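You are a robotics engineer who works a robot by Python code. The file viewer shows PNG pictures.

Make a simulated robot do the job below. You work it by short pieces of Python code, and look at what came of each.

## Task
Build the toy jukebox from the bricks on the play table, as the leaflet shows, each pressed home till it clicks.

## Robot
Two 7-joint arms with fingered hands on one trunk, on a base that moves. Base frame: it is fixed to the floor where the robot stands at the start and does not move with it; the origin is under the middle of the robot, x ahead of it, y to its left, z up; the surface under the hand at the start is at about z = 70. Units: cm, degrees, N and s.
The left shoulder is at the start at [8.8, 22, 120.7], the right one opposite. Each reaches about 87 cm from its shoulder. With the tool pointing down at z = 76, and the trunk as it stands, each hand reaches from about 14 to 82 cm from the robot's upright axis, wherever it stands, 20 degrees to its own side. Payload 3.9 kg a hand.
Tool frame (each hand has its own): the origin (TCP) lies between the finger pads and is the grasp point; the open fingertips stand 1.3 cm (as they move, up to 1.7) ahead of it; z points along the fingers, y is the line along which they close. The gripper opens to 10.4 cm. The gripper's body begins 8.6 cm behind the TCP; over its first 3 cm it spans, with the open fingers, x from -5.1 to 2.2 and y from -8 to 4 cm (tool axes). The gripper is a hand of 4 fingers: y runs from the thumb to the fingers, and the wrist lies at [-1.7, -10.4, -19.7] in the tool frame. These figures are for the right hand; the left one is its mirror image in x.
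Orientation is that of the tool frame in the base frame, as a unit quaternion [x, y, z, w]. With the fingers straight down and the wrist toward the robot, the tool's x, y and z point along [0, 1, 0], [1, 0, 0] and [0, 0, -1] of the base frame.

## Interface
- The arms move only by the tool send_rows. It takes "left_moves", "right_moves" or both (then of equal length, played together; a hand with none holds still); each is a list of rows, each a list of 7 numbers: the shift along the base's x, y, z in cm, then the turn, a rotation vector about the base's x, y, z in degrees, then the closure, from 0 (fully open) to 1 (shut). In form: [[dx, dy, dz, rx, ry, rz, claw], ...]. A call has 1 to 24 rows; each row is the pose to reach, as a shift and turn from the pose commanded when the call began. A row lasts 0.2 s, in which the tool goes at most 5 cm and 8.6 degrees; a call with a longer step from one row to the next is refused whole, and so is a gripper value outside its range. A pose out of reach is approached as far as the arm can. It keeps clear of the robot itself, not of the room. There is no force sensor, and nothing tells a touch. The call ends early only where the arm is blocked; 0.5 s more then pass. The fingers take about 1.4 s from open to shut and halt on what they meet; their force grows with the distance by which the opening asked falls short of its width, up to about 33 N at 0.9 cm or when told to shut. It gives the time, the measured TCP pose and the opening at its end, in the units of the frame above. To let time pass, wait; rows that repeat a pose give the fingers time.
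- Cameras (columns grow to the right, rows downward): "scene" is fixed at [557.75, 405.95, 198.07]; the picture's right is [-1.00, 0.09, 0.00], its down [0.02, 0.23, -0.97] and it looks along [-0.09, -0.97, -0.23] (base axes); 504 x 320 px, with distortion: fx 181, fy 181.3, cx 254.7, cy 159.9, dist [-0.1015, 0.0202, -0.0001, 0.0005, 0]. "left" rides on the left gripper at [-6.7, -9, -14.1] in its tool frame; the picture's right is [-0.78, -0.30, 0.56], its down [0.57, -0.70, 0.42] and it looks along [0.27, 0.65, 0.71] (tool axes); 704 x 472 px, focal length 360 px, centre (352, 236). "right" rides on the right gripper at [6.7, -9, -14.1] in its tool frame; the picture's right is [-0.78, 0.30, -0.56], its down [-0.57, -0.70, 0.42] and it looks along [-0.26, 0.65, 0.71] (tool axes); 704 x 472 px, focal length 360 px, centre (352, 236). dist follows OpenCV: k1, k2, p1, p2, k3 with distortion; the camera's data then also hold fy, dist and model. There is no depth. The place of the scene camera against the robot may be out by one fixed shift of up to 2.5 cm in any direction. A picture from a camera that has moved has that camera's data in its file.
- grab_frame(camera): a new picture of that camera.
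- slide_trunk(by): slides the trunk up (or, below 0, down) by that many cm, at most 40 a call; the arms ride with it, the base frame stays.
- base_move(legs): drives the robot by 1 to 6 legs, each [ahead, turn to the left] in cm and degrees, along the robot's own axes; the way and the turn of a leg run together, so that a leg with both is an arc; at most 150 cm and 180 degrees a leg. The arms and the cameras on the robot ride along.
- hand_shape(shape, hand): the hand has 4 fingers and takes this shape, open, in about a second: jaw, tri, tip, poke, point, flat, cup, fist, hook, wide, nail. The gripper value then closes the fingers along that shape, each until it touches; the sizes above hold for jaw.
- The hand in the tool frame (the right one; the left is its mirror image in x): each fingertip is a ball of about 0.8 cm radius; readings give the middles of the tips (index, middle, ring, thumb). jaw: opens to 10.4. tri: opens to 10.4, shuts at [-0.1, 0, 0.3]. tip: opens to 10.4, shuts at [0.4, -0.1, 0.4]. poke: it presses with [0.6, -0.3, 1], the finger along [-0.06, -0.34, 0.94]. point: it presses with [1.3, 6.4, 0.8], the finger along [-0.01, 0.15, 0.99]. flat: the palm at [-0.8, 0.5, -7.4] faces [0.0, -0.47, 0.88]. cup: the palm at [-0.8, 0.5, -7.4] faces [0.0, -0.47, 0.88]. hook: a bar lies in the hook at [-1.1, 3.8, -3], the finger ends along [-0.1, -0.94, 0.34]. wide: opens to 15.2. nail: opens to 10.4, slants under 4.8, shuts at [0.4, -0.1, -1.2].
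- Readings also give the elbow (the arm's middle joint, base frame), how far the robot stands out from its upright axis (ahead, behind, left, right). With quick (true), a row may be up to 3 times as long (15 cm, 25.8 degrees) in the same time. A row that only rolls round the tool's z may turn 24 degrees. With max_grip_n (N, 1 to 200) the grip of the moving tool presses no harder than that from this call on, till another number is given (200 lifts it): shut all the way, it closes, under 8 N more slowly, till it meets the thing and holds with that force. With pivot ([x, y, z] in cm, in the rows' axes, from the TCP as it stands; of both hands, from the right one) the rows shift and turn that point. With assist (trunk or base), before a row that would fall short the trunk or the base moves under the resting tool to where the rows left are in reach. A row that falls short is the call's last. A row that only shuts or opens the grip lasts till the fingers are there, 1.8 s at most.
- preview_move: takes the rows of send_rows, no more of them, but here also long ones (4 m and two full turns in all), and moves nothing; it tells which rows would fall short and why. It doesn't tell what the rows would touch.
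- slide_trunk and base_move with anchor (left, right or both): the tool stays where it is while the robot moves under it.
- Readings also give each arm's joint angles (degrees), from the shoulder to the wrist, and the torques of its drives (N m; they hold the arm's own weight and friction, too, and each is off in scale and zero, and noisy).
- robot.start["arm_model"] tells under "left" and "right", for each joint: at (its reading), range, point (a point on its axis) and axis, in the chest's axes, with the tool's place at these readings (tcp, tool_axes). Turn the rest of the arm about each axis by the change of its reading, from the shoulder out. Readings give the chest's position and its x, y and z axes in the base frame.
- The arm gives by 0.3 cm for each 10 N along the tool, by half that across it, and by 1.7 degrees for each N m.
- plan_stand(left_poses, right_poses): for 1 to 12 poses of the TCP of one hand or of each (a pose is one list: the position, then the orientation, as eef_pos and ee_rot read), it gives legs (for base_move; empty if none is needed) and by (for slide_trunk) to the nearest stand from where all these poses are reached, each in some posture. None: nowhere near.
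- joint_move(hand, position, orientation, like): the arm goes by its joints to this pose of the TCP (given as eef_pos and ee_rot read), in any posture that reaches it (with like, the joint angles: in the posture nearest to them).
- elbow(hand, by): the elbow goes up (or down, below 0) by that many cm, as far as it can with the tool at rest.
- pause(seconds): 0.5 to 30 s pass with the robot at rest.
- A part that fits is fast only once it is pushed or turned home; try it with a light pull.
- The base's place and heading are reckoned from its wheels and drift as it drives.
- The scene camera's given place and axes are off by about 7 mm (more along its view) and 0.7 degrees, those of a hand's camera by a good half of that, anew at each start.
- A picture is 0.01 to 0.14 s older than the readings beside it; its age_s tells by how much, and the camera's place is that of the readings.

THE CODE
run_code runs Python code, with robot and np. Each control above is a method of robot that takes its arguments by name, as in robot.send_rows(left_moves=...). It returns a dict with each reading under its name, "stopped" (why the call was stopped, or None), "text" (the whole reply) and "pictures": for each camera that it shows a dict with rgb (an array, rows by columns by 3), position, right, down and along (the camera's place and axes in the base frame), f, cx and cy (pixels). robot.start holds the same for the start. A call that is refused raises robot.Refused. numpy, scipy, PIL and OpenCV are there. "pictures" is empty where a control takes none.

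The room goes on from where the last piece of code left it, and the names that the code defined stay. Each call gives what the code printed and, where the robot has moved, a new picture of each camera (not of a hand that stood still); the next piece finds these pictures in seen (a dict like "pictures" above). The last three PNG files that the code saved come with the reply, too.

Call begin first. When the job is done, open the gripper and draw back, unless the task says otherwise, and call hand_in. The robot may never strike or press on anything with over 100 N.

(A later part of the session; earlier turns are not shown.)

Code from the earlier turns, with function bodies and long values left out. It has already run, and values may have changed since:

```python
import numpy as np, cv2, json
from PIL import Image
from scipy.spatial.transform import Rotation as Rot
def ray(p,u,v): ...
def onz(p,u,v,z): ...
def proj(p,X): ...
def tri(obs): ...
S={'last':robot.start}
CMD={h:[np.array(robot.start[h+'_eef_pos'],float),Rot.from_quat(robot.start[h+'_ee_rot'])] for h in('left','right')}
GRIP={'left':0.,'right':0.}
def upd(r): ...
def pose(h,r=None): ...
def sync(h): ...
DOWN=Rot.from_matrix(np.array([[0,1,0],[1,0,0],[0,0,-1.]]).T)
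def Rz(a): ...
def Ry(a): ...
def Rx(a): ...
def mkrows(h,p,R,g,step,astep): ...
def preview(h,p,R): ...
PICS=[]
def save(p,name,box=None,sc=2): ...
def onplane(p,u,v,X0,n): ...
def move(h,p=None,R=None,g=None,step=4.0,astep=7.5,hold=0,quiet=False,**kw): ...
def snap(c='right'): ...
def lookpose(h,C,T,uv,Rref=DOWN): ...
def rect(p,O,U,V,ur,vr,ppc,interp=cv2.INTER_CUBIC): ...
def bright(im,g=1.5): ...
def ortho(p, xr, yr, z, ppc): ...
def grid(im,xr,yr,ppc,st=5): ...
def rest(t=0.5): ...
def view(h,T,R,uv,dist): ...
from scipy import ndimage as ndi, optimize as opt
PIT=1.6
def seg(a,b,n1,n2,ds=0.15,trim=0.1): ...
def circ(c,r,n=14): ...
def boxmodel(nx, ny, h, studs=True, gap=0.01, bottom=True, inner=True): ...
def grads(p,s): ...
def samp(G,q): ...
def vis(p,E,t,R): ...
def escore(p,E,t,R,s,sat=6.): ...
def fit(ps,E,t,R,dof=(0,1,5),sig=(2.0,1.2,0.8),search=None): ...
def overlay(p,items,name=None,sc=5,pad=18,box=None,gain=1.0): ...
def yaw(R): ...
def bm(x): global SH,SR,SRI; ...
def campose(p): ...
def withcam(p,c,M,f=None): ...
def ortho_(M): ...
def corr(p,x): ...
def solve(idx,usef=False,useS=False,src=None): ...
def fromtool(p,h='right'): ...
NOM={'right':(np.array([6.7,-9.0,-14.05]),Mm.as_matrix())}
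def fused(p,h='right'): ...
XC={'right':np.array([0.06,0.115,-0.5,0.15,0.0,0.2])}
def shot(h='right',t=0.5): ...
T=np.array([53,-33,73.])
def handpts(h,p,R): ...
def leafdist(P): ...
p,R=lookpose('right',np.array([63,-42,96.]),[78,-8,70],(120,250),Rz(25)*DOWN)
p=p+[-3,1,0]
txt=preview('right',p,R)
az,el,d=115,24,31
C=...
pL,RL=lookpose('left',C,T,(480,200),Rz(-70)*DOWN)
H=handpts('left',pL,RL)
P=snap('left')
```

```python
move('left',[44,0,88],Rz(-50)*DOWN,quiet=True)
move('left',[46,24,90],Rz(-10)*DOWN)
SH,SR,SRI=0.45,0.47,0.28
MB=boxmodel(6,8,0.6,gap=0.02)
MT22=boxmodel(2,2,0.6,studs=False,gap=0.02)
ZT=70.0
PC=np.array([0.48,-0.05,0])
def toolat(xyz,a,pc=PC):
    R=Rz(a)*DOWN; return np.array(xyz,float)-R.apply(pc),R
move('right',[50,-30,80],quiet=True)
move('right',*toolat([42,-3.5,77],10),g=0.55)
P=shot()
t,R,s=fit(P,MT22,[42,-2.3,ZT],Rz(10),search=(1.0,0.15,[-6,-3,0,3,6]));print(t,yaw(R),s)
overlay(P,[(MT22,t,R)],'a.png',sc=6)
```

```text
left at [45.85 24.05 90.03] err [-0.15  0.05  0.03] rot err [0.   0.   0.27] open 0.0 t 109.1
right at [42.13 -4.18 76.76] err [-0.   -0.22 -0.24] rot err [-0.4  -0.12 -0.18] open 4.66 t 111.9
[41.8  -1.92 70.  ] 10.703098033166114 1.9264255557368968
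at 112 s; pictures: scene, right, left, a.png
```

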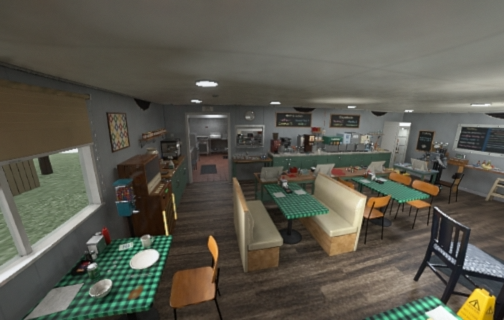

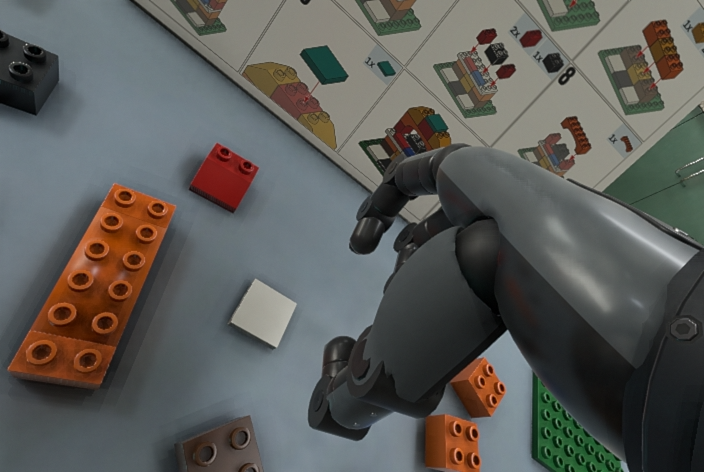

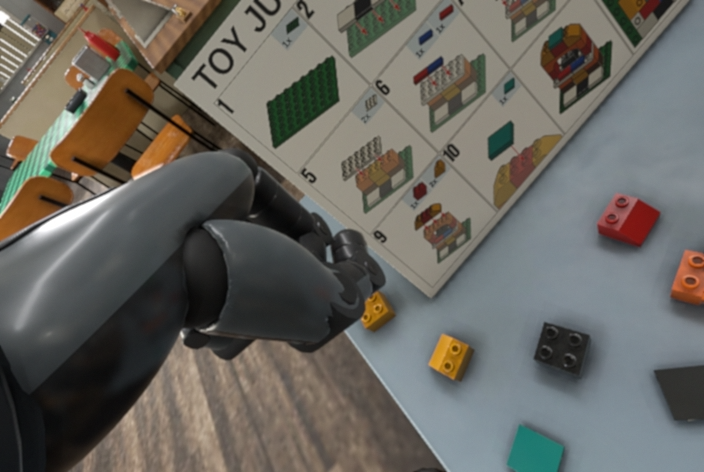

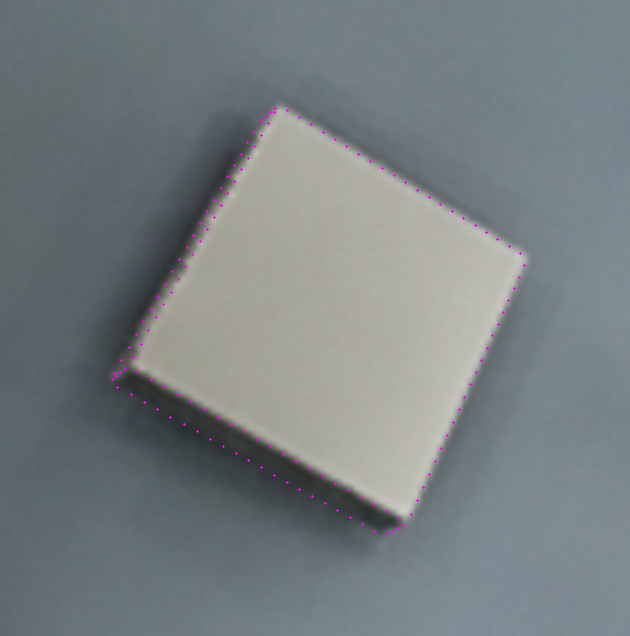

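```python
TW=(t,R)
PLs=[p for p in PICS if abs(p['position'][1]+5)<6 and abs(p['position'][2]-85.6)<1.5];print([(p['id'],p['position']) for p in PLs])
PLs=PLs[-1]
tb,Rb,s=fit(PLs,MB,[53.05,-33.04,70],Rz(6.3),dof=(0,1,2,5),search=(1.0,0.12,[0]));print(tb,yaw(Rb),s)
tb,Rb,s=fit(PLs,MB,tb,Rb,dof=(0,1,2,5),sig=(1.2,));print(tb,yaw(Rb),s)
tt=np.array([52.82,-38.33,77.65]);Rt=Rz(7.2)*DOWN
for n,(u,v,x) in dict(thJ=(500,65,0.9),thB=(477,89,0),thN=(479,100.6,0.2),thJlow=(504,77,0.5),inJ=(403.6,144,1.8),inB=(421,134,1),inN=(429,141,1.1),inJlow=(406,151.5,1.5),mid=(407,127,-1)).items():
    off=tb-[53.05,-33.04,70]
    X=onplane(PLs,u,v,tt+off+Rt.apply([x,0,0]),Rt.apply([1,0,0]));print(n,Rt.inv().apply(X-tt-off))
overlay(PLs,[(MB,tb,Rb)],'a.png',sc=5)
```

```text
[(37, array([41.59, -7.33, 85.32]))]
[ 53.45 -32.7   70.19] 5.604580627174279 1.3663481558097612
[ 53.64 -32.99  70.  ] 5.953608662579871 1.4910765808935393
thJ [ 0.9  -5.28 -1.84]
thB [ 0.   -2.93 -1.29]
thN [ 0.2  -2.58 -0.47]
thJlow [ 0.5  -5.01 -0.84]
inJ [ 1.8   4.06 -1.78]
inB [ 1.    2.58 -1.38]
inN [ 1.1   2.39 -0.47]
inJlow [ 1.5   4.46 -1.05]
mid [-1.    3.84 -2.31]
at 112 s; pictures: a.png
```

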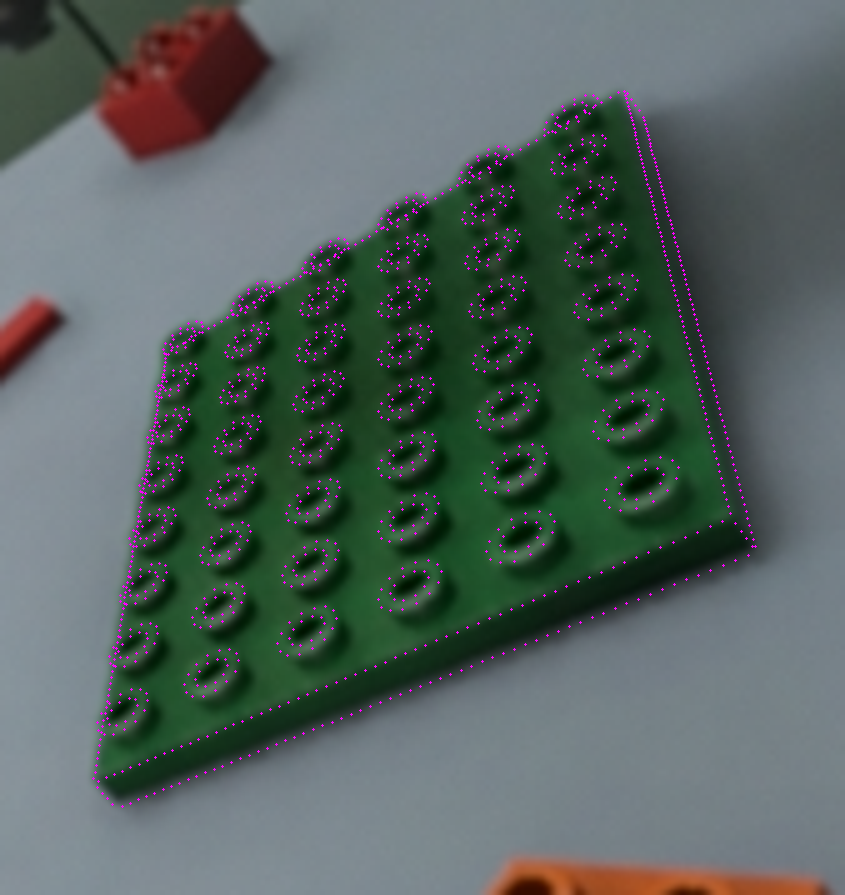

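```python
move('left',[50,38,92],DOWN)
pp,RR=toolat([36.3,11.5,77],-28)
print(preview('right',pp,RR))
move('right',pp,RR)
P=shot()
t,R,s=fit(P,MT22,[36.3,12.9,ZT],Rz(-28),search=(1.0,0.15,[-6,-3,0,3,6]));print(t,yaw(R),s)
overlay(P,[(MT22,t,R)],'a.png',sc=5,gain=1.6)
print(S['last']['right_joint angles'],S['last']['right_elbow'])
```

```text
left at [50.17 38.13 92.02] err [0.17 0.13 0.02] rot err [-0.24 -0.08  0.  ] open 0.0 t 113.7
every row is in reach
right fingertips at the last pose, as now bent (base frame): [[39.2, 10.3, 78.0], [35.2, 10.0, 81.4], [34.1, 8.4, 82.2], [33.3, 12.4, 78.1]]
right at [35.96 11.06 77.06] err [-0.16  0.01  0.06] rot err [ 0.16 -0.04  0.1 ] open 4.66 t 117.3
[36.19 13.13 70.  ] -29.301011647619784 1.4668555706925044
[95.0, 12.8, -99.3, 119.5, 63.8, -98.8, 156.8] [37.58, -16.11, 110.04]
at 118 s; pictures: scene, right, left, a.png
```

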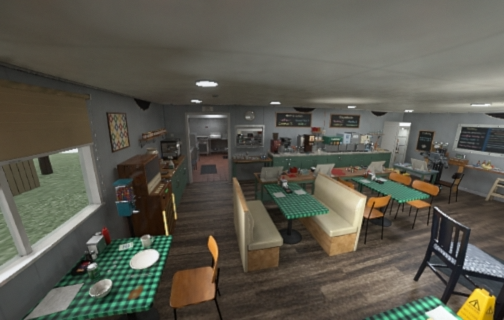

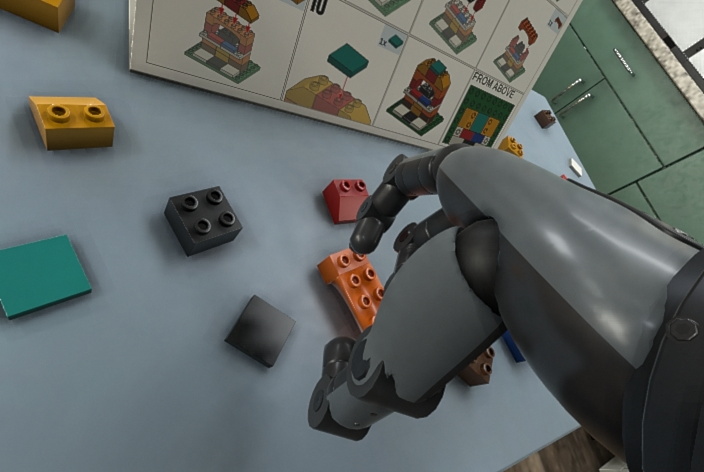

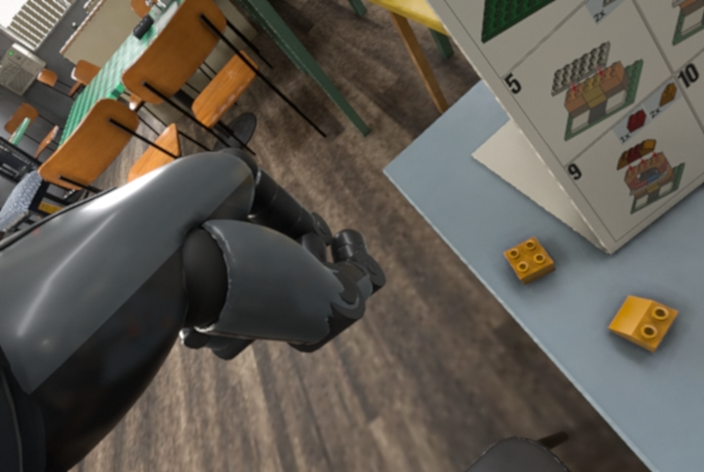

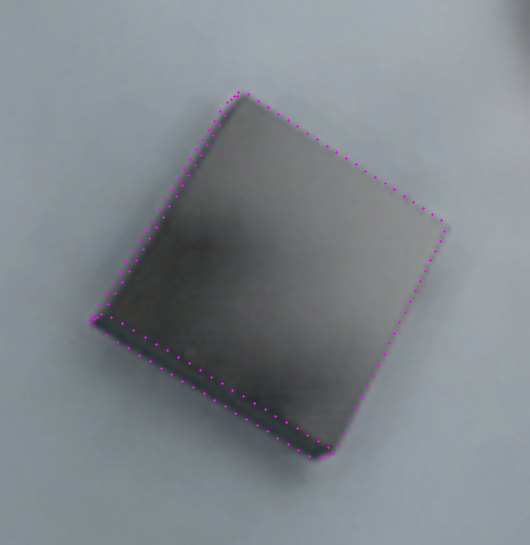

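```python
TK=(t,R)
def rel(h,d=(0,0,0),a=0,piv=None,**kw):
    p,R=CMD[h]
    if a and piv is not None: p=np.array(piv)+Rz(a).apply(p-np.array(piv))
    return move(h,p+np.array(d,float),Rz(a)*R,**kw)
def tl(r=None,h='right'):
    r=r or S['last']; f=r[h+'_fingertips']; return 'z %.2f cmd %.2f op %.2f idx %s th %s tq %s'%(r[h+'_eef_pos'][2],CMD[h][0][2],r[h+'_opening'],f[0],f[3],r[h+'_joint torques'])
pp,RR=toolat([t[0],t[1],71.0],yaw(R)-3)
off=P['ftool'][0]-CMD['right'][0];print(off)
move('right',pp-off*[1,1,0]+[0,0,3],RR,quiet=True)
move('right',pp-off*[1,1,0],RR,step=1.5)
P=shot()
t2,R2,s=fit(P,MT22,t,R,search=(0.4,0.1,[0]));print(t2,yaw(R2),s, 'in tool',P['ftool'][1].inv().apply(t2-P['ftool'][0]))
print(tl())
overlay(P,[(MT22,t2,R2)],'a.png',sc=5,pad=50,gain=1.6)
```

```text
[-0.15 -0.04 -0.01]
right at [36.16 12.78 70.9 ] err [ 0.04  0.05 -0.1 ] rot err [ 0.16 -0.05  0.04] open 4.66 t 119.3
[36.22 13.23 70.  ] -29.980587175328665 1.5383761935923679 in tool [ 0.43 -0.24  0.88]
z 70.92 cmd 71.00 op 4.66 idx [1.0, 2.99, -1.2] th [0.09, -3.18, -1.31] tq [11.56, 4.34, 7.98, 0.83, -1.03, -0.71, -0.02]
at 120 s; pictures: scene, right, a.png
```

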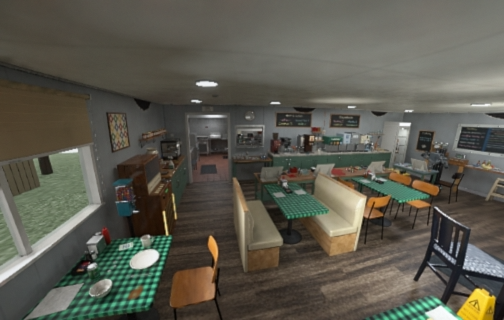

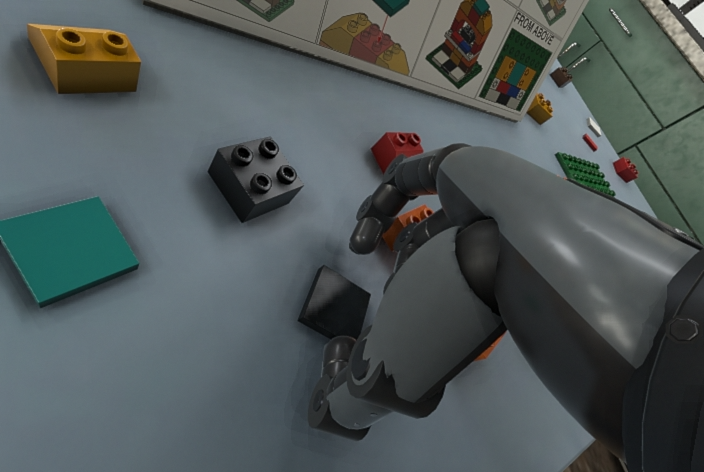

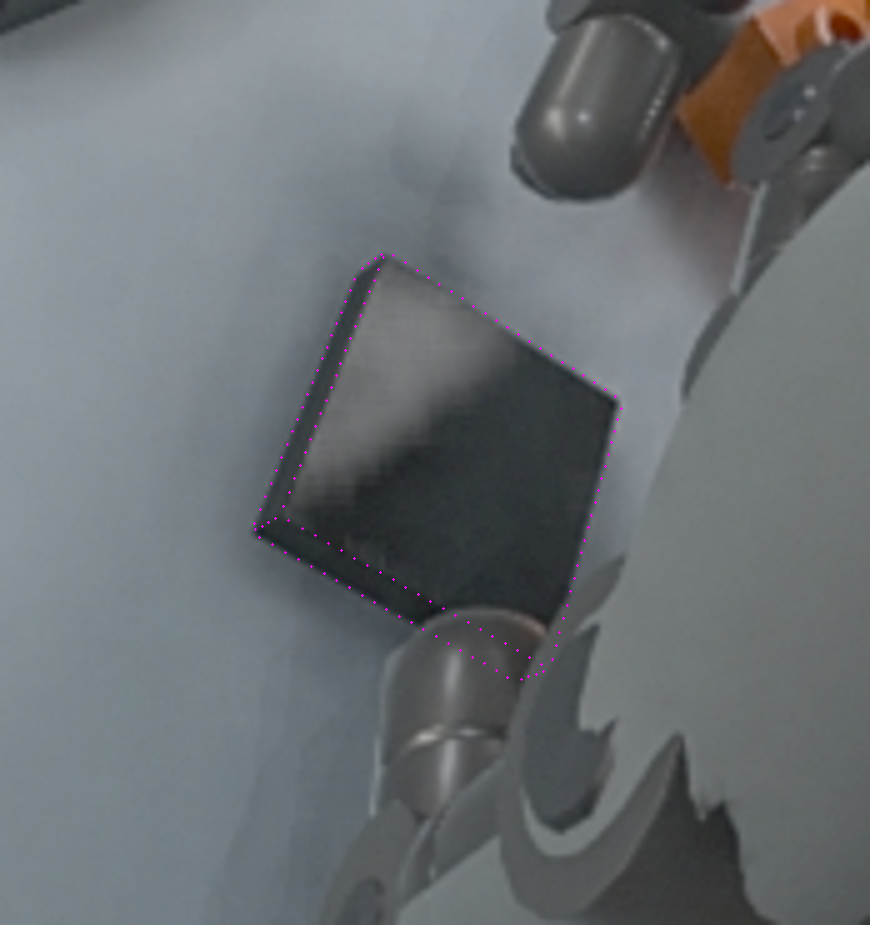

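```python
tt,Rt=P['ftool'];print([proj(P,tt+Rt.apply(P['tips'][i])) for i in(0,3)])
rel('right',Rt.apply([0,-0.12,0])*[1,1,0]+[0,0,-0.7],quiet=True);print(tl())
seq=[]
for k in range(5):
    rel('right',[0,0,-0.2],quiet=True,hold=1);q=shot(t=0);seq.append(q);print(tl(),q['ftool'][0])
Image.fromarray(np.hstack([q['rgb'][200:400,290:400] for q in seq])).resize((1650,600),Image.BICUBIC).save('a.png')
```

```text
[array([365.62, 240.27]), array([344.79, 355.56])]
z 70.20 cmd 70.30 op 4.66 idx [1.0, 2.99, -1.2] th [0.09, -3.18, -1.31] tq [10.85, 3.31, 7.79, 0.44, -1.06, -0.69, 0.04]
z 69.97 cmd 70.10 op 4.66 idx [1.0, 2.99, -1.2] th [0.09, -3.18, -1.31] tq [11.53, 2.99, 8.33, 0.53, -0.98, -0.76, -0.06] [35.95 12.66 69.92]
z 69.76 cmd 69.90 op 4.66 idx [1.0, 2.99, -1.2] th [0.09, -3.18, -1.31] tq [10.65, 3.16, 7.85, 0.37, -1.02, -0.67, -0.06] [35.92 12.51 69.82]
z 69.72 cmd 69.70 op 4.65 idx [1.0, 2.99, -1.2] th [0.09, -3.18, -1.31] tq [11.15, 3.3, 7.97, 0.69, -1.0, -0.63, -0.01] [35.94 12.59 69.64]
z 69.71 cmd 69.50 op 4.65 idx [1.0, 2.99, -1.2] th [0.09, -3.18, -1.31] tq [9.87, 2.65, 6.38, 0.16, -0.6, -0.16, -0.03] [35.96 12.57 69.68]
z 69.70 cmd 69.30 op 4.65 idx [1.0, 2.99, -1.2] th [-0.02, -3.18, -1.29] tq [8.71, 3.39, 5.02, 0.65, 0.02, 0.16, -0.16] [35.96 12.59 69.67]
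at 124 s; pictures: scene, right, a.png
```

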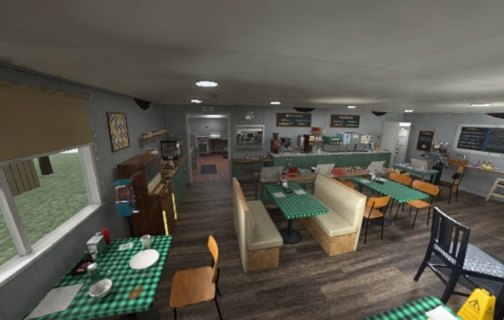

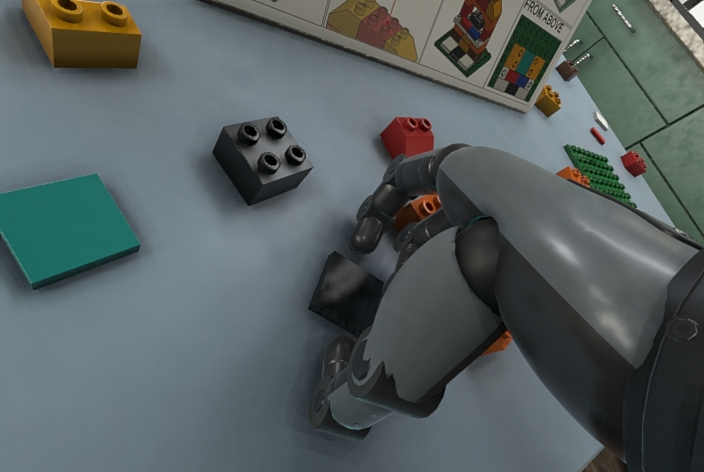

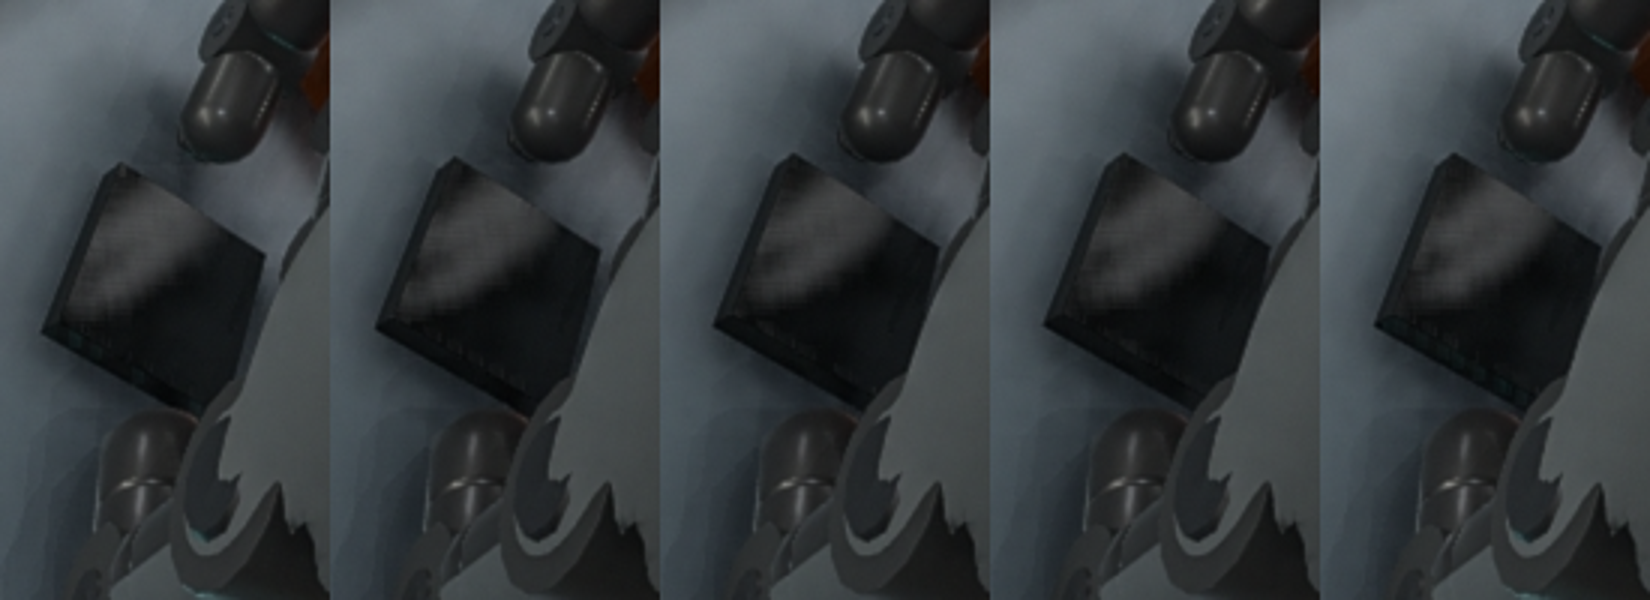

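```python
rel('right',[0,0,0.42],quiet=True,hold=1);print(tl())
move('right',g=1.0,max_grip_n=6,quiet=True);print(tl())
q1=shot(t=0.5);print(tl())
rel('right',[0,0,2.4],step=0.8,quiet=True);q2=shot();print(tl())
Image.fromarray(np.hstack([q['rgb'][200:400,280:420] for q in (q1,q2)])).resize((1400,1000),Image.BICUBIC).point(lambda v:255*(v/255)**0.6).save('a.png')
```

```text
z 69.73 cmd 69.72 op 4.86 idx [0.94, 3.1, -1.08] th [0.05, -3.21, -1.24] tq [10.69, 3.81, 7.05, 0.36, -0.71, -0.4, -0.07]
z 69.68 cmd 69.72 op 3.73 idx [0.89, 2.42, -1.23] th [0.0, -2.56, -1.37] tq [10.41, 2.59, 7.57, 0.45, -0.86, -0.4, -0.07]
z 69.68 cmd 69.72 op 2.80 idx [0.88, 1.89, -1.19] th [0.03, -2.54, -1.34] tq [10.78, 3.06, 7.58, 0.47, -0.97, -0.55, -0.04]
z 72.15 cmd 72.12 op 2.41 idx [0.92, 1.89, -1.1] th [0.03, -2.25, -1.3] tq [11.02, 3.46, 7.81, 0.49, -1.06, -0.69, -0.06]
at 127 s; pictures: scene, right, a.png
```

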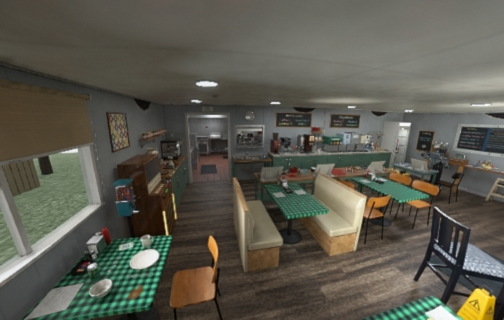

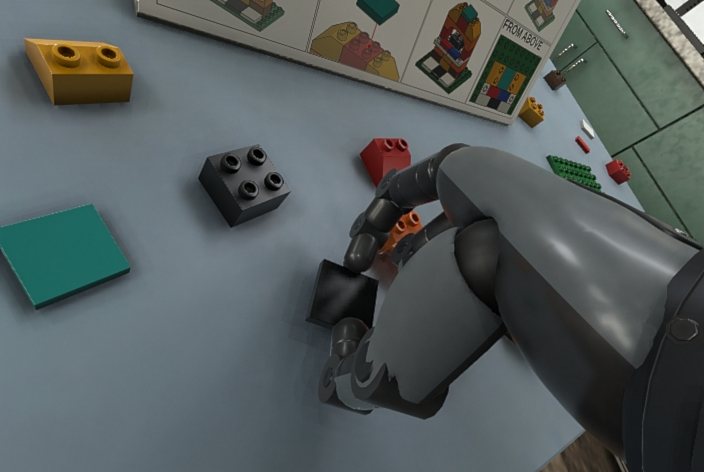

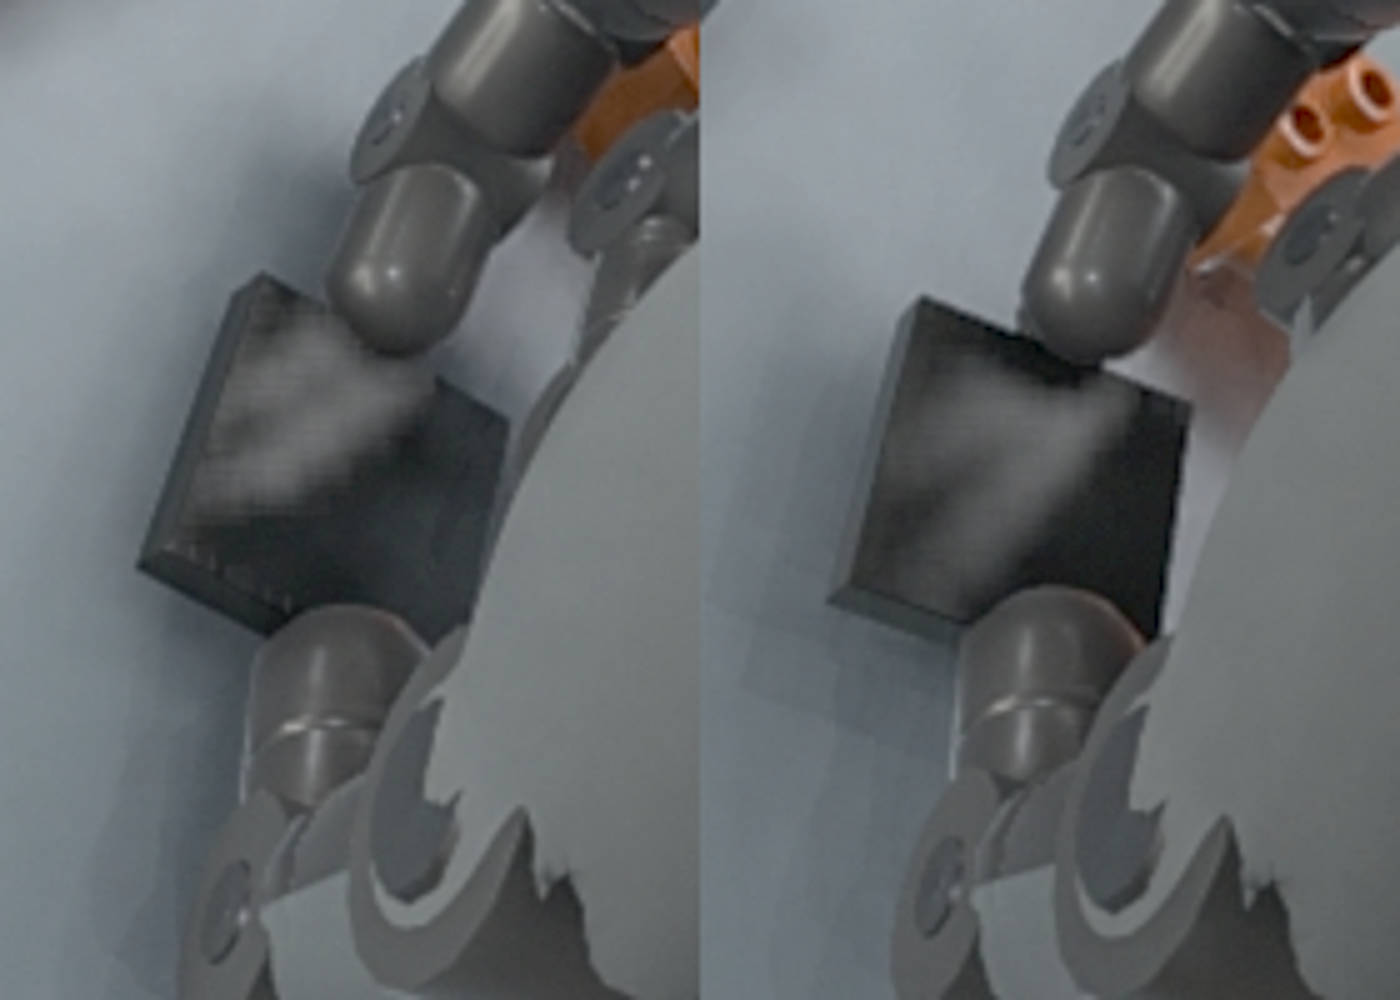

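```python
rel('right',[0,0,4],step=1.5,quiet=True);q=shot();print(tl())
def handmask(p,polys):
    m=np.zeros((472,704),np.uint8)
    for pl in polys: cv2.fillPoly(m,[np.array(pl,np.int32)],1)
    return m>0
def tipmask(p,rad=0.95,thumbpoly=True):
    tt,Rt=p['ftool'];m=np.zeros((472,704),np.uint8)
    for i in(0,3):
        X=tt+Rt.apply(p['tips'][i]);u=proj(p,X);z=(X-p['position'])@p['along']
        cv2.circle(m,(int(u[0]),int(u[1])),int(rad*360/z),1,-1)
    if thumbpoly: cv2.fillPoly(m,[np.array([(325,345),(362,335),(372,300),(385,270),(410,240),(704,200),(704,472),(315,472)],np.int32)],1)
    p['mask']=m>0
def intool(p,t,R):
    tt,Rt=p['ftool'];return Rt.inv().apply(t-tt),Rt.inv()*R
def fromtool_(p,ti,Ri):
    tt,Rt=p['ftool'];return tt+Rt.apply(ti),Rt*Ri
def show(ti,Ri): return 'pos %s rot(hand axes fwd,left,up) %s'%(ti,(DOWN*Ri).as_rotvec(degrees=True))
tipmask(q)
best=None
for a in(0,8,14):
  for ty in(-8,0,8):
    t0_,R0_=fromtool_(q,np.array([0.5,-0.2,-0.1]),DOWN.inv()*Rz(a)*Ry(ty))
    t,R,s=fit(q,MT22,t0_,R0_,dof=range(6),sig=(2,1.2,0.8))
    print(show(*intool(q,t,R)),s)
    if best is None or s>best[2]: best=(t,R,s)
overlay(q,[(MT22,*best[:2])],'a.png',sc=8,gain=1.6)
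```

```text
z 76.05 cmd 76.12 op 2.41 idx [0.92, 1.89, -1.1] th [0.03, -2.25, -1.3] tq [11.42, 3.64, 8.48, 0.16, -1.12, -0.69, -0.02]
pos [0.23 0.42 0.67] rot(hand axes fwd,left,up) [-18.05 -32.72  11.29] 2.0423049222260428
pos [0.24 0.4  0.64] rot(hand axes fwd,left,up) [-18.02 -32.85  11.33] 2.0430232285678787
pos [0.24 0.41 0.65] rot(hand axes fwd,left,up) [-17.87 -32.38  11.38] 2.0566045127705466
pos [0.34 0.23 0.54] rot(hand axes fwd,left,up) [ -8.32 -17.64  13.17] 2.0225132070961953
pos [ 0.5  -0.19  0.14] rot(hand axes fwd,left,up) [-5.23 -8.06 11.25] 1.876235880186662
pos [0.29 0.34 0.76] rot(hand axes fwd,left,up) [ -6.46 -18.65  13.59] 2.123992826910015
pos [0.24 0.4  0.65] rot(hand axes fwd,left,up) [-17.96 -32.74  11.32] 2.0429636163233704
pos [0.24 0.4  0.64] rot(hand axes fwd,left,up) [-17.98 -32.83  11.34] 2.043025480453442
pos [ 0.49 -0.16  0.18] rot(hand axes fwd,left,up) [-5.17 -8.61 11.39] 1.8843343412379363
at 129 s; pictures: scene, right, a.png
```

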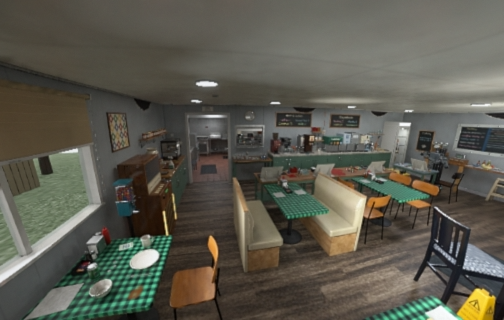

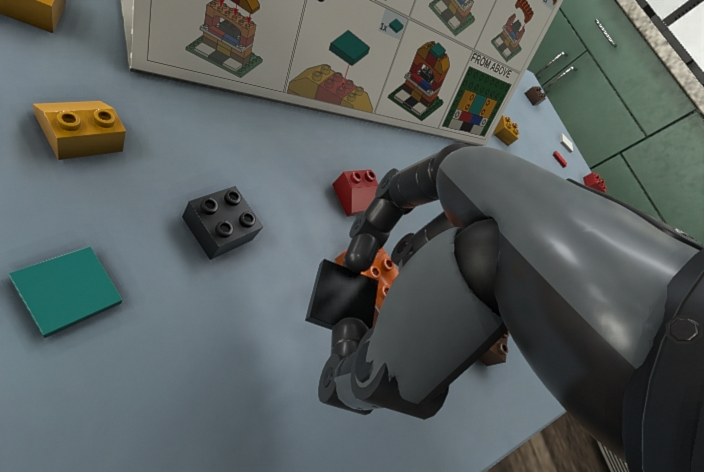

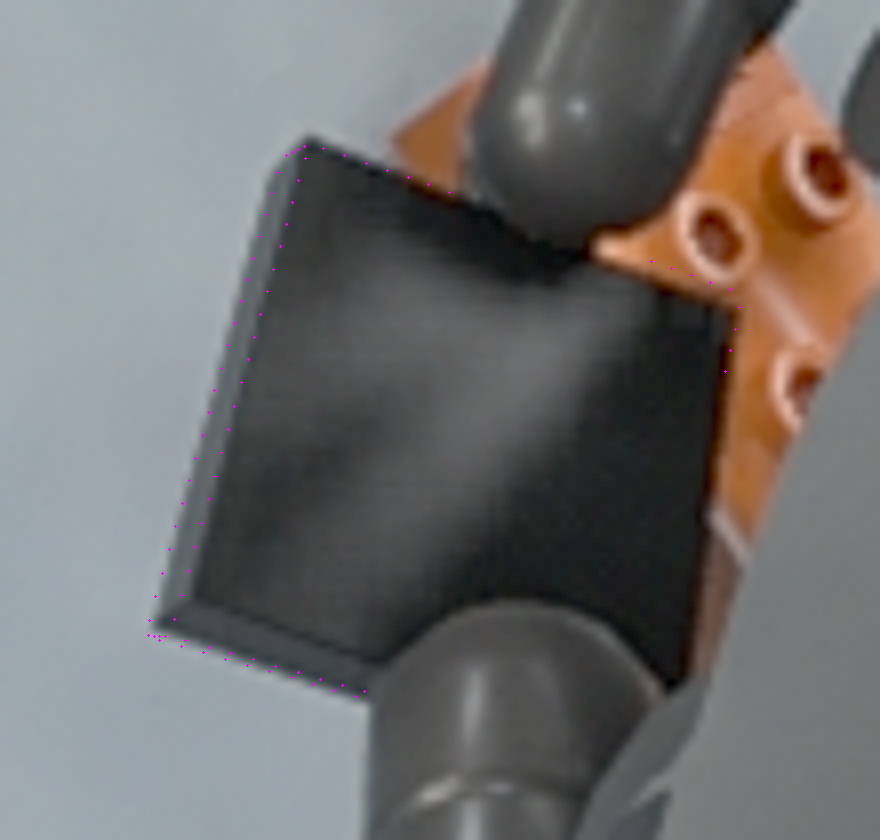

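```python
TB=np.array([53.05,-33.04,70.0]);RB=Rz(6.2)
def pw(x,y,z): return TB+RB.apply([x,y,z])
rel('right',[0,0,3],quiet=True)
tg=pw(-3.2,0,0)
pp,RR=toolat([tg[0],tg[1],79],-5)
print(preview('right',pp,RR))
move('right',pp,RR,step=3)
move('right',pp-[0,0,5.5],RR,step=1.5)
print(S['last']['right_joint angles'],S['last']['right_elbow'])
az,el,d=112,20,30
T=pw(-2,0,2)
C=T+d*np.array([np.cos(np.radians(el))*np.cos(np.radians(az)),np.cos(np.radians(el))*np.sin(np.radians(az)),np.sin(np.radians(el))])
pL,RL=lookpose('left',C,T,(480,240),Rz(-80)*DOWN);H=handpts('left',pL,RL)
print(pL,H[:,2].min(),leafdist(H))
```

```text
every row is in reach
right fingertips at the last pose, as now bent (base frame): [[51.8, -33.4, 79.9], [49.5, -35.2, 84.5], [49.1, -37.1, 85.2], [47.5, -34.0, 80.1]]
right at [ 49.81 -34.3   78.89] err [-0.07 -0.43 -0.11] rot err [0.25 0.23 0.13] open 2.37 t 133.6
right at [ 49.79 -34.2   73.28] err [-0.09 -0.33 -0.22] rot err [0.25 0.23 0.06] open 2.37 t 134.8
[22.3, 94.5, -59.0, 125.2, 25.8, -39.6, 80.3] [12.42, -51.08, 108.71]
[ 52.91 -19.72  77.97] 75.06418462030354 6.002495454082901
at 135 s; pictures: scene, right
```

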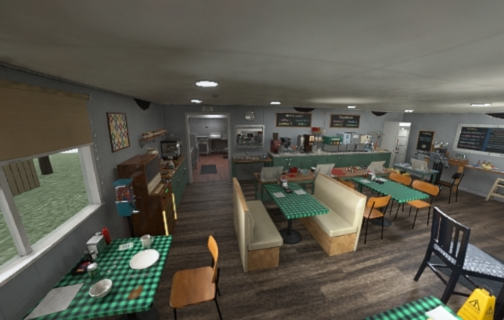

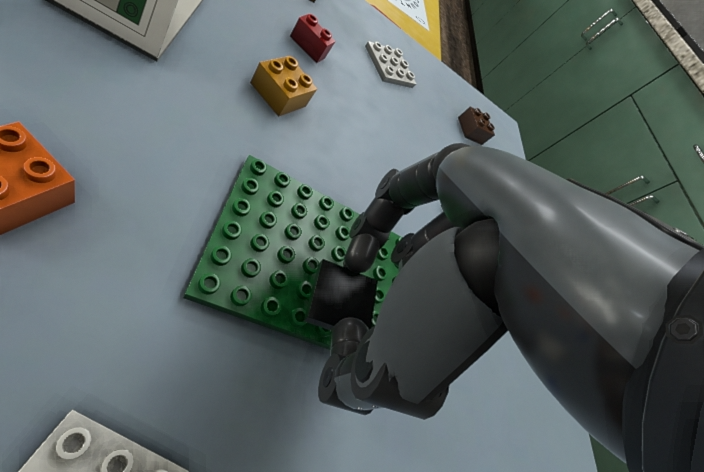

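```python
def left_in():
    move('left',[46,14,90],Rz(-35)*DOWN,quiet=True)
    move('left',pL+[-4,10,6],RL,quiet=True)
    move('left',pL,RL,step=3)
def left_out(p=[50,38,92]):
    move('left',pL+[-4,10,6],RL,quiet=True)
    move('left',[46,14,90],Rz(-35)*DOWN,quiet=True)
    move('left',p,DOWN)
left_in()
allL=[p for p in PICS if 'tool' in p and np.linalg.norm(p['tool'][1].inv().apply(p['position']-p['tool'][0])-[-6.7,-9,-14])<1]
print(len(allL))
NOM['left']=(np.array([-6.7,-9.0,-14.05]),Rot.from_matrix([ortho_(p['tool'][1].inv().as_matrix()@campose(p)[1]) for p in allL]).mean().as_matrix())
XC['left']=np.zeros(6)
ql=shot('left');qr=shot('right',0);tipmask(qr)
save(ql,'a.png',(400,140,600,320),6)
```

```text
left at [ 52.96 -19.83  77.89] err [ 0.05 -0.11 -0.08] rot err [-0.17  0.29  0.12] open 0.0 t 140.5
3
at 141 s; pictures: scene, left, a.png
```

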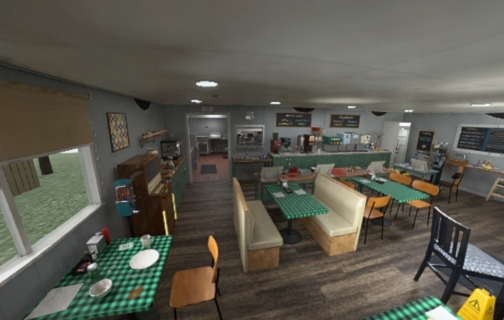

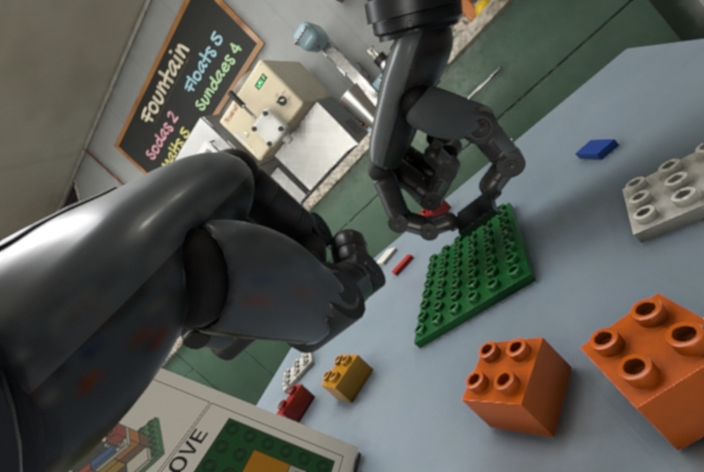

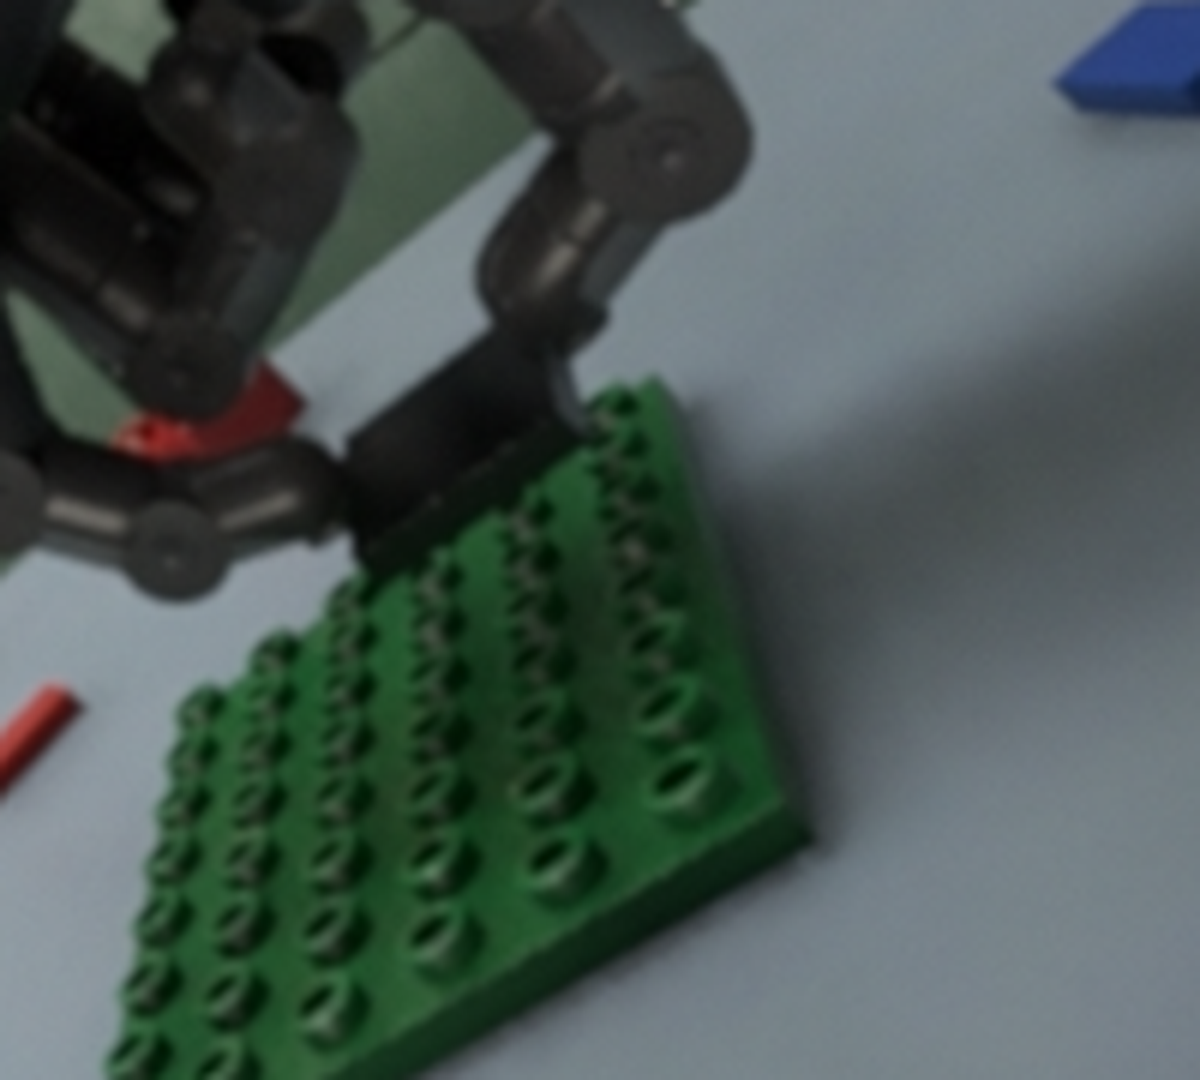

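```python
def reframe(p,t,R,T0,R0_):
    # model seen at (t,R) really is at (T0,R0_)
    A=R0_*R.inv();c,M=campose(p);q=withcam(p,T0+A.apply(c-t),A.as_matrix()@M)
    tt,Rt=p['ftool'];q['ftool']=(T0+A.apply(tt-t),A*Rt);q['shift']=T0-t;return q
def addmask(p,X,dil=3):
    m=np.zeros((472,704),np.uint8);cv2.fillConvexPoly(m,cv2.convexHull(np.round(proj(p,X)).astype(np.int32)),1)
    m=cv2.dilate(m,np.ones((2*dil+1,2*dil+1),np.uint8))>0
    q=p.copy();q['mask']=m if p.get('mask') is None else m|p['mask'];return q
HANDPOLY=[(300,400),(318,345),(340,300),(345,235),(375,175),(450,135),(704,200),(704,472),(300,472)]
def masked(p,poly=HANDPOLY):
    q=p.copy();q['mask']=handmask(p,[poly]);return q
qrm=masked(qr,[(300,400),(300,320),(315,255),(345,235),(375,175),(450,135),(704,200),(704,472),(300,472)])
tb,Rb,s=fit(qrm,MB,TB,RB,dof=(0,1,2,5),search=(0.5,0.1,[0]));print(tb,yaw(Rb),s)
qr2=reframe(qr,tb,Rb,TB,RB);im1=overlay(qrm,[(MB,tb,Rb)],sc=3,box=(170,140,420,380))
tb,Rb,s=fit(ql,MB,TB+[0.5,0,0],RB,dof=(0,1,2,5),search=(0.7,0.1,[0]),sig=(1.5,1.2));print(tb,yaw(Rb),s)
ql2=reframe(ql,tb,Rb,TB,RB)
res=[]
for a,tx in((10,0),(10,-10),(10,10)):
    t0_,R0_=fromtool_(qr2,np.array([0.5,-0.2,0.1]),DOWN.inv()*Rz(a)*Rx(tx))
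    t,R,s=fit([qr2,ql2],MT22,t0_,R0_,dof=range(6),sig=(2,1.2,0.8));res.append((s,t,R))
    print(show(*intool(qr2,t,R)),s,RB.inv().apply(t-TB))
s,t,R=max(res,key=lambda r:r[0])
im1=overlay(qr2,[(MT22,t,R),(MB,TB,RB)],sc=6,box=(270,230,400,360),gain=1.6)
im2=overlay(ql2,[(MT22,t,R),(MB,TB,RB)],sc=6,box=(420,180,550,310),gain=1.6)
Image.fromarray(np.hstack([im1,im2])).save('a.png')
```

```text
[ 53.09 -33.01  70.03] 6.124908942496263 1.82670114226503
[ 53.06 -32.48  70.09] 5.815421433602628 1.3543806464906007
pos [ 0.78 -0.2  -0.32] rot(hand axes fwd,left,up) [-6.74  1.26  5.35] 1.2575855312132438 [-3.35 -0.08  3.59]
pos [ 0.62 -0.2  -0.05] rot(hand axes fwd,left,up) [-17.98  -0.81   5.87] 1.2997706470458497 [-3.38 -0.22  3.32]
pos [0.6  0.05 0.14] rot(hand axes fwd,left,up) [ 7.19 -0.07  7.48] 1.150951912102189 [-3.14 -0.3   3.13]
at 141 s; pictures: a.png
```

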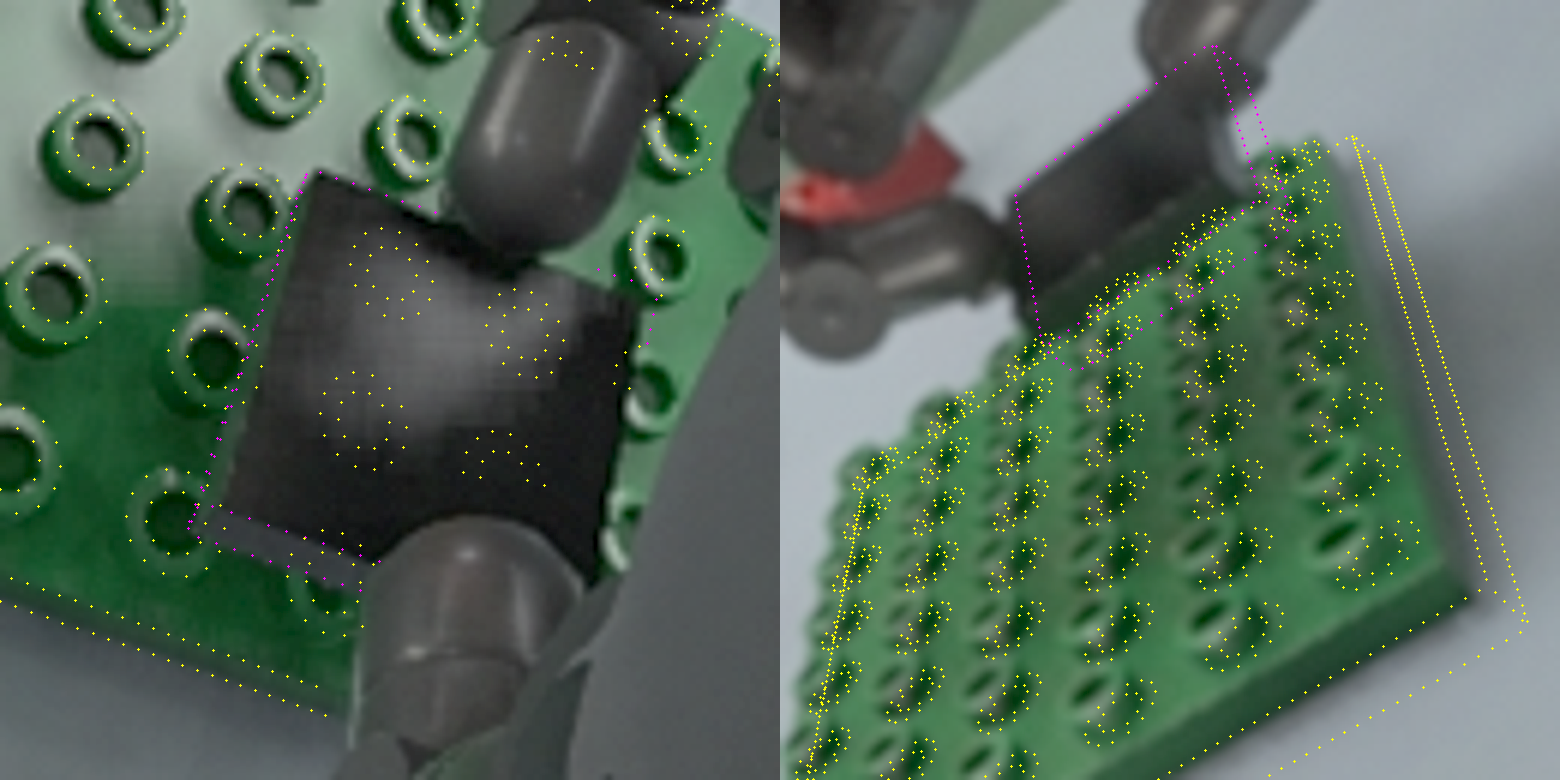

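```python
def st(row,col,z=1.05): return pw((row-2.5)*PIT,(3.5-col)*PIT,z)
pts1=[(pw(-4.78,6.38,0.6),785,800),(pw(-4.78,6.38,0),815,840),(pw(-4.78,-6.38,0.6),655,378),(st(0,0),680,780),(st(1,0),552,862),(st(2,0),435,935),(st(3,0),325,1003),(st(0,1),668,703),(st(1,1),545,783),(st(2,1),432,858),(st(3,1),330,925),(st(4,1),232,988),(st(5,1),138,1048)]
pts1=[(X,400+u/6,140+v/6) for X,u,v in pts1]
pts2=[(pw(-4.78,6.38,0.6),922,990),(pw(-4.78,6.38,0),947,1020),(pw(-4.78,-6.38,0.6),818,568),(pw(4.78,-6.38,0.6),362,820),(st(0,0),840,957),(st(1,0),720,1012),(st(2,0),610,1060),(st(3,0),507,1108),(st(4,0),410,1150),(st(0,1),828,890),(st(1,1),714,942),(st(2,1),608,992),(st(3,1),508,1038),(st(4,1),416,1082),(st(5,1),328,1124),(st(0,7),770,590)]
pts2=[(X,380+u/5,40+v/5) for X,u,v in pts2]
# leaflet-free distant checks: pieces located by the right camera
qa=fused(ql['raw'],'left');qb=fused(PLs,'left')
def resL(x): return np.concatenate([(proj(corr(q,x),[p[0] for p in pts])-np.array([p[1:] for p in pts])).ravel() for q,pts in((qa,pts1),(qb,pts2))]+[x[:3]/0.8,x[3:]/0.6])
r=opt.least_squares(resL,np.zeros(6));print(r.x,resL(r.x)[:-6].reshape(-1,2).T)
XC['left']=r.x
ql=corr(qa,r.x)
tb,Rb,s=fit(ql,MB,TB,RB,dof=(0,1,2),sig=(1.0,));print(tb,yaw(Rb),s)
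overlay(ql,[(MB,TB,RB)],'a.png',sc=6,gain=1.6)
```

```text
[ 0.2  -0.24 -0.57 -0.08  0.08  0.09] [[-0.49  1.05  0.71 -0.36 -0.02 -0.15 -0.22 -0.85 -0.1   0.19 -0.26 -0.36 -0.21  1.04  1.05 -0.25  0.33 -0.47 -0.25 -0.21  0.03  0.51 -0.81 -0.55 -0.25  0.31
   0.59  1.25 -1.23]
 [ 1.18  1.23  0.11 -0.02 -0.5  -0.34 -0.11  0.93  0.43 -0.02  0.14  0.32  0.4  -0.02  0.56 -0.23  1.62 -0.09 -0.56 -0.42 -1.01 -1.02 -0.23 -0.08 -0.31 -0.42
  -0.74 -1.22  0.25]]
[ 52.87 -32.69  70.23] 6.2 1.3397361457828953
at 141 s; pictures: a.png
```

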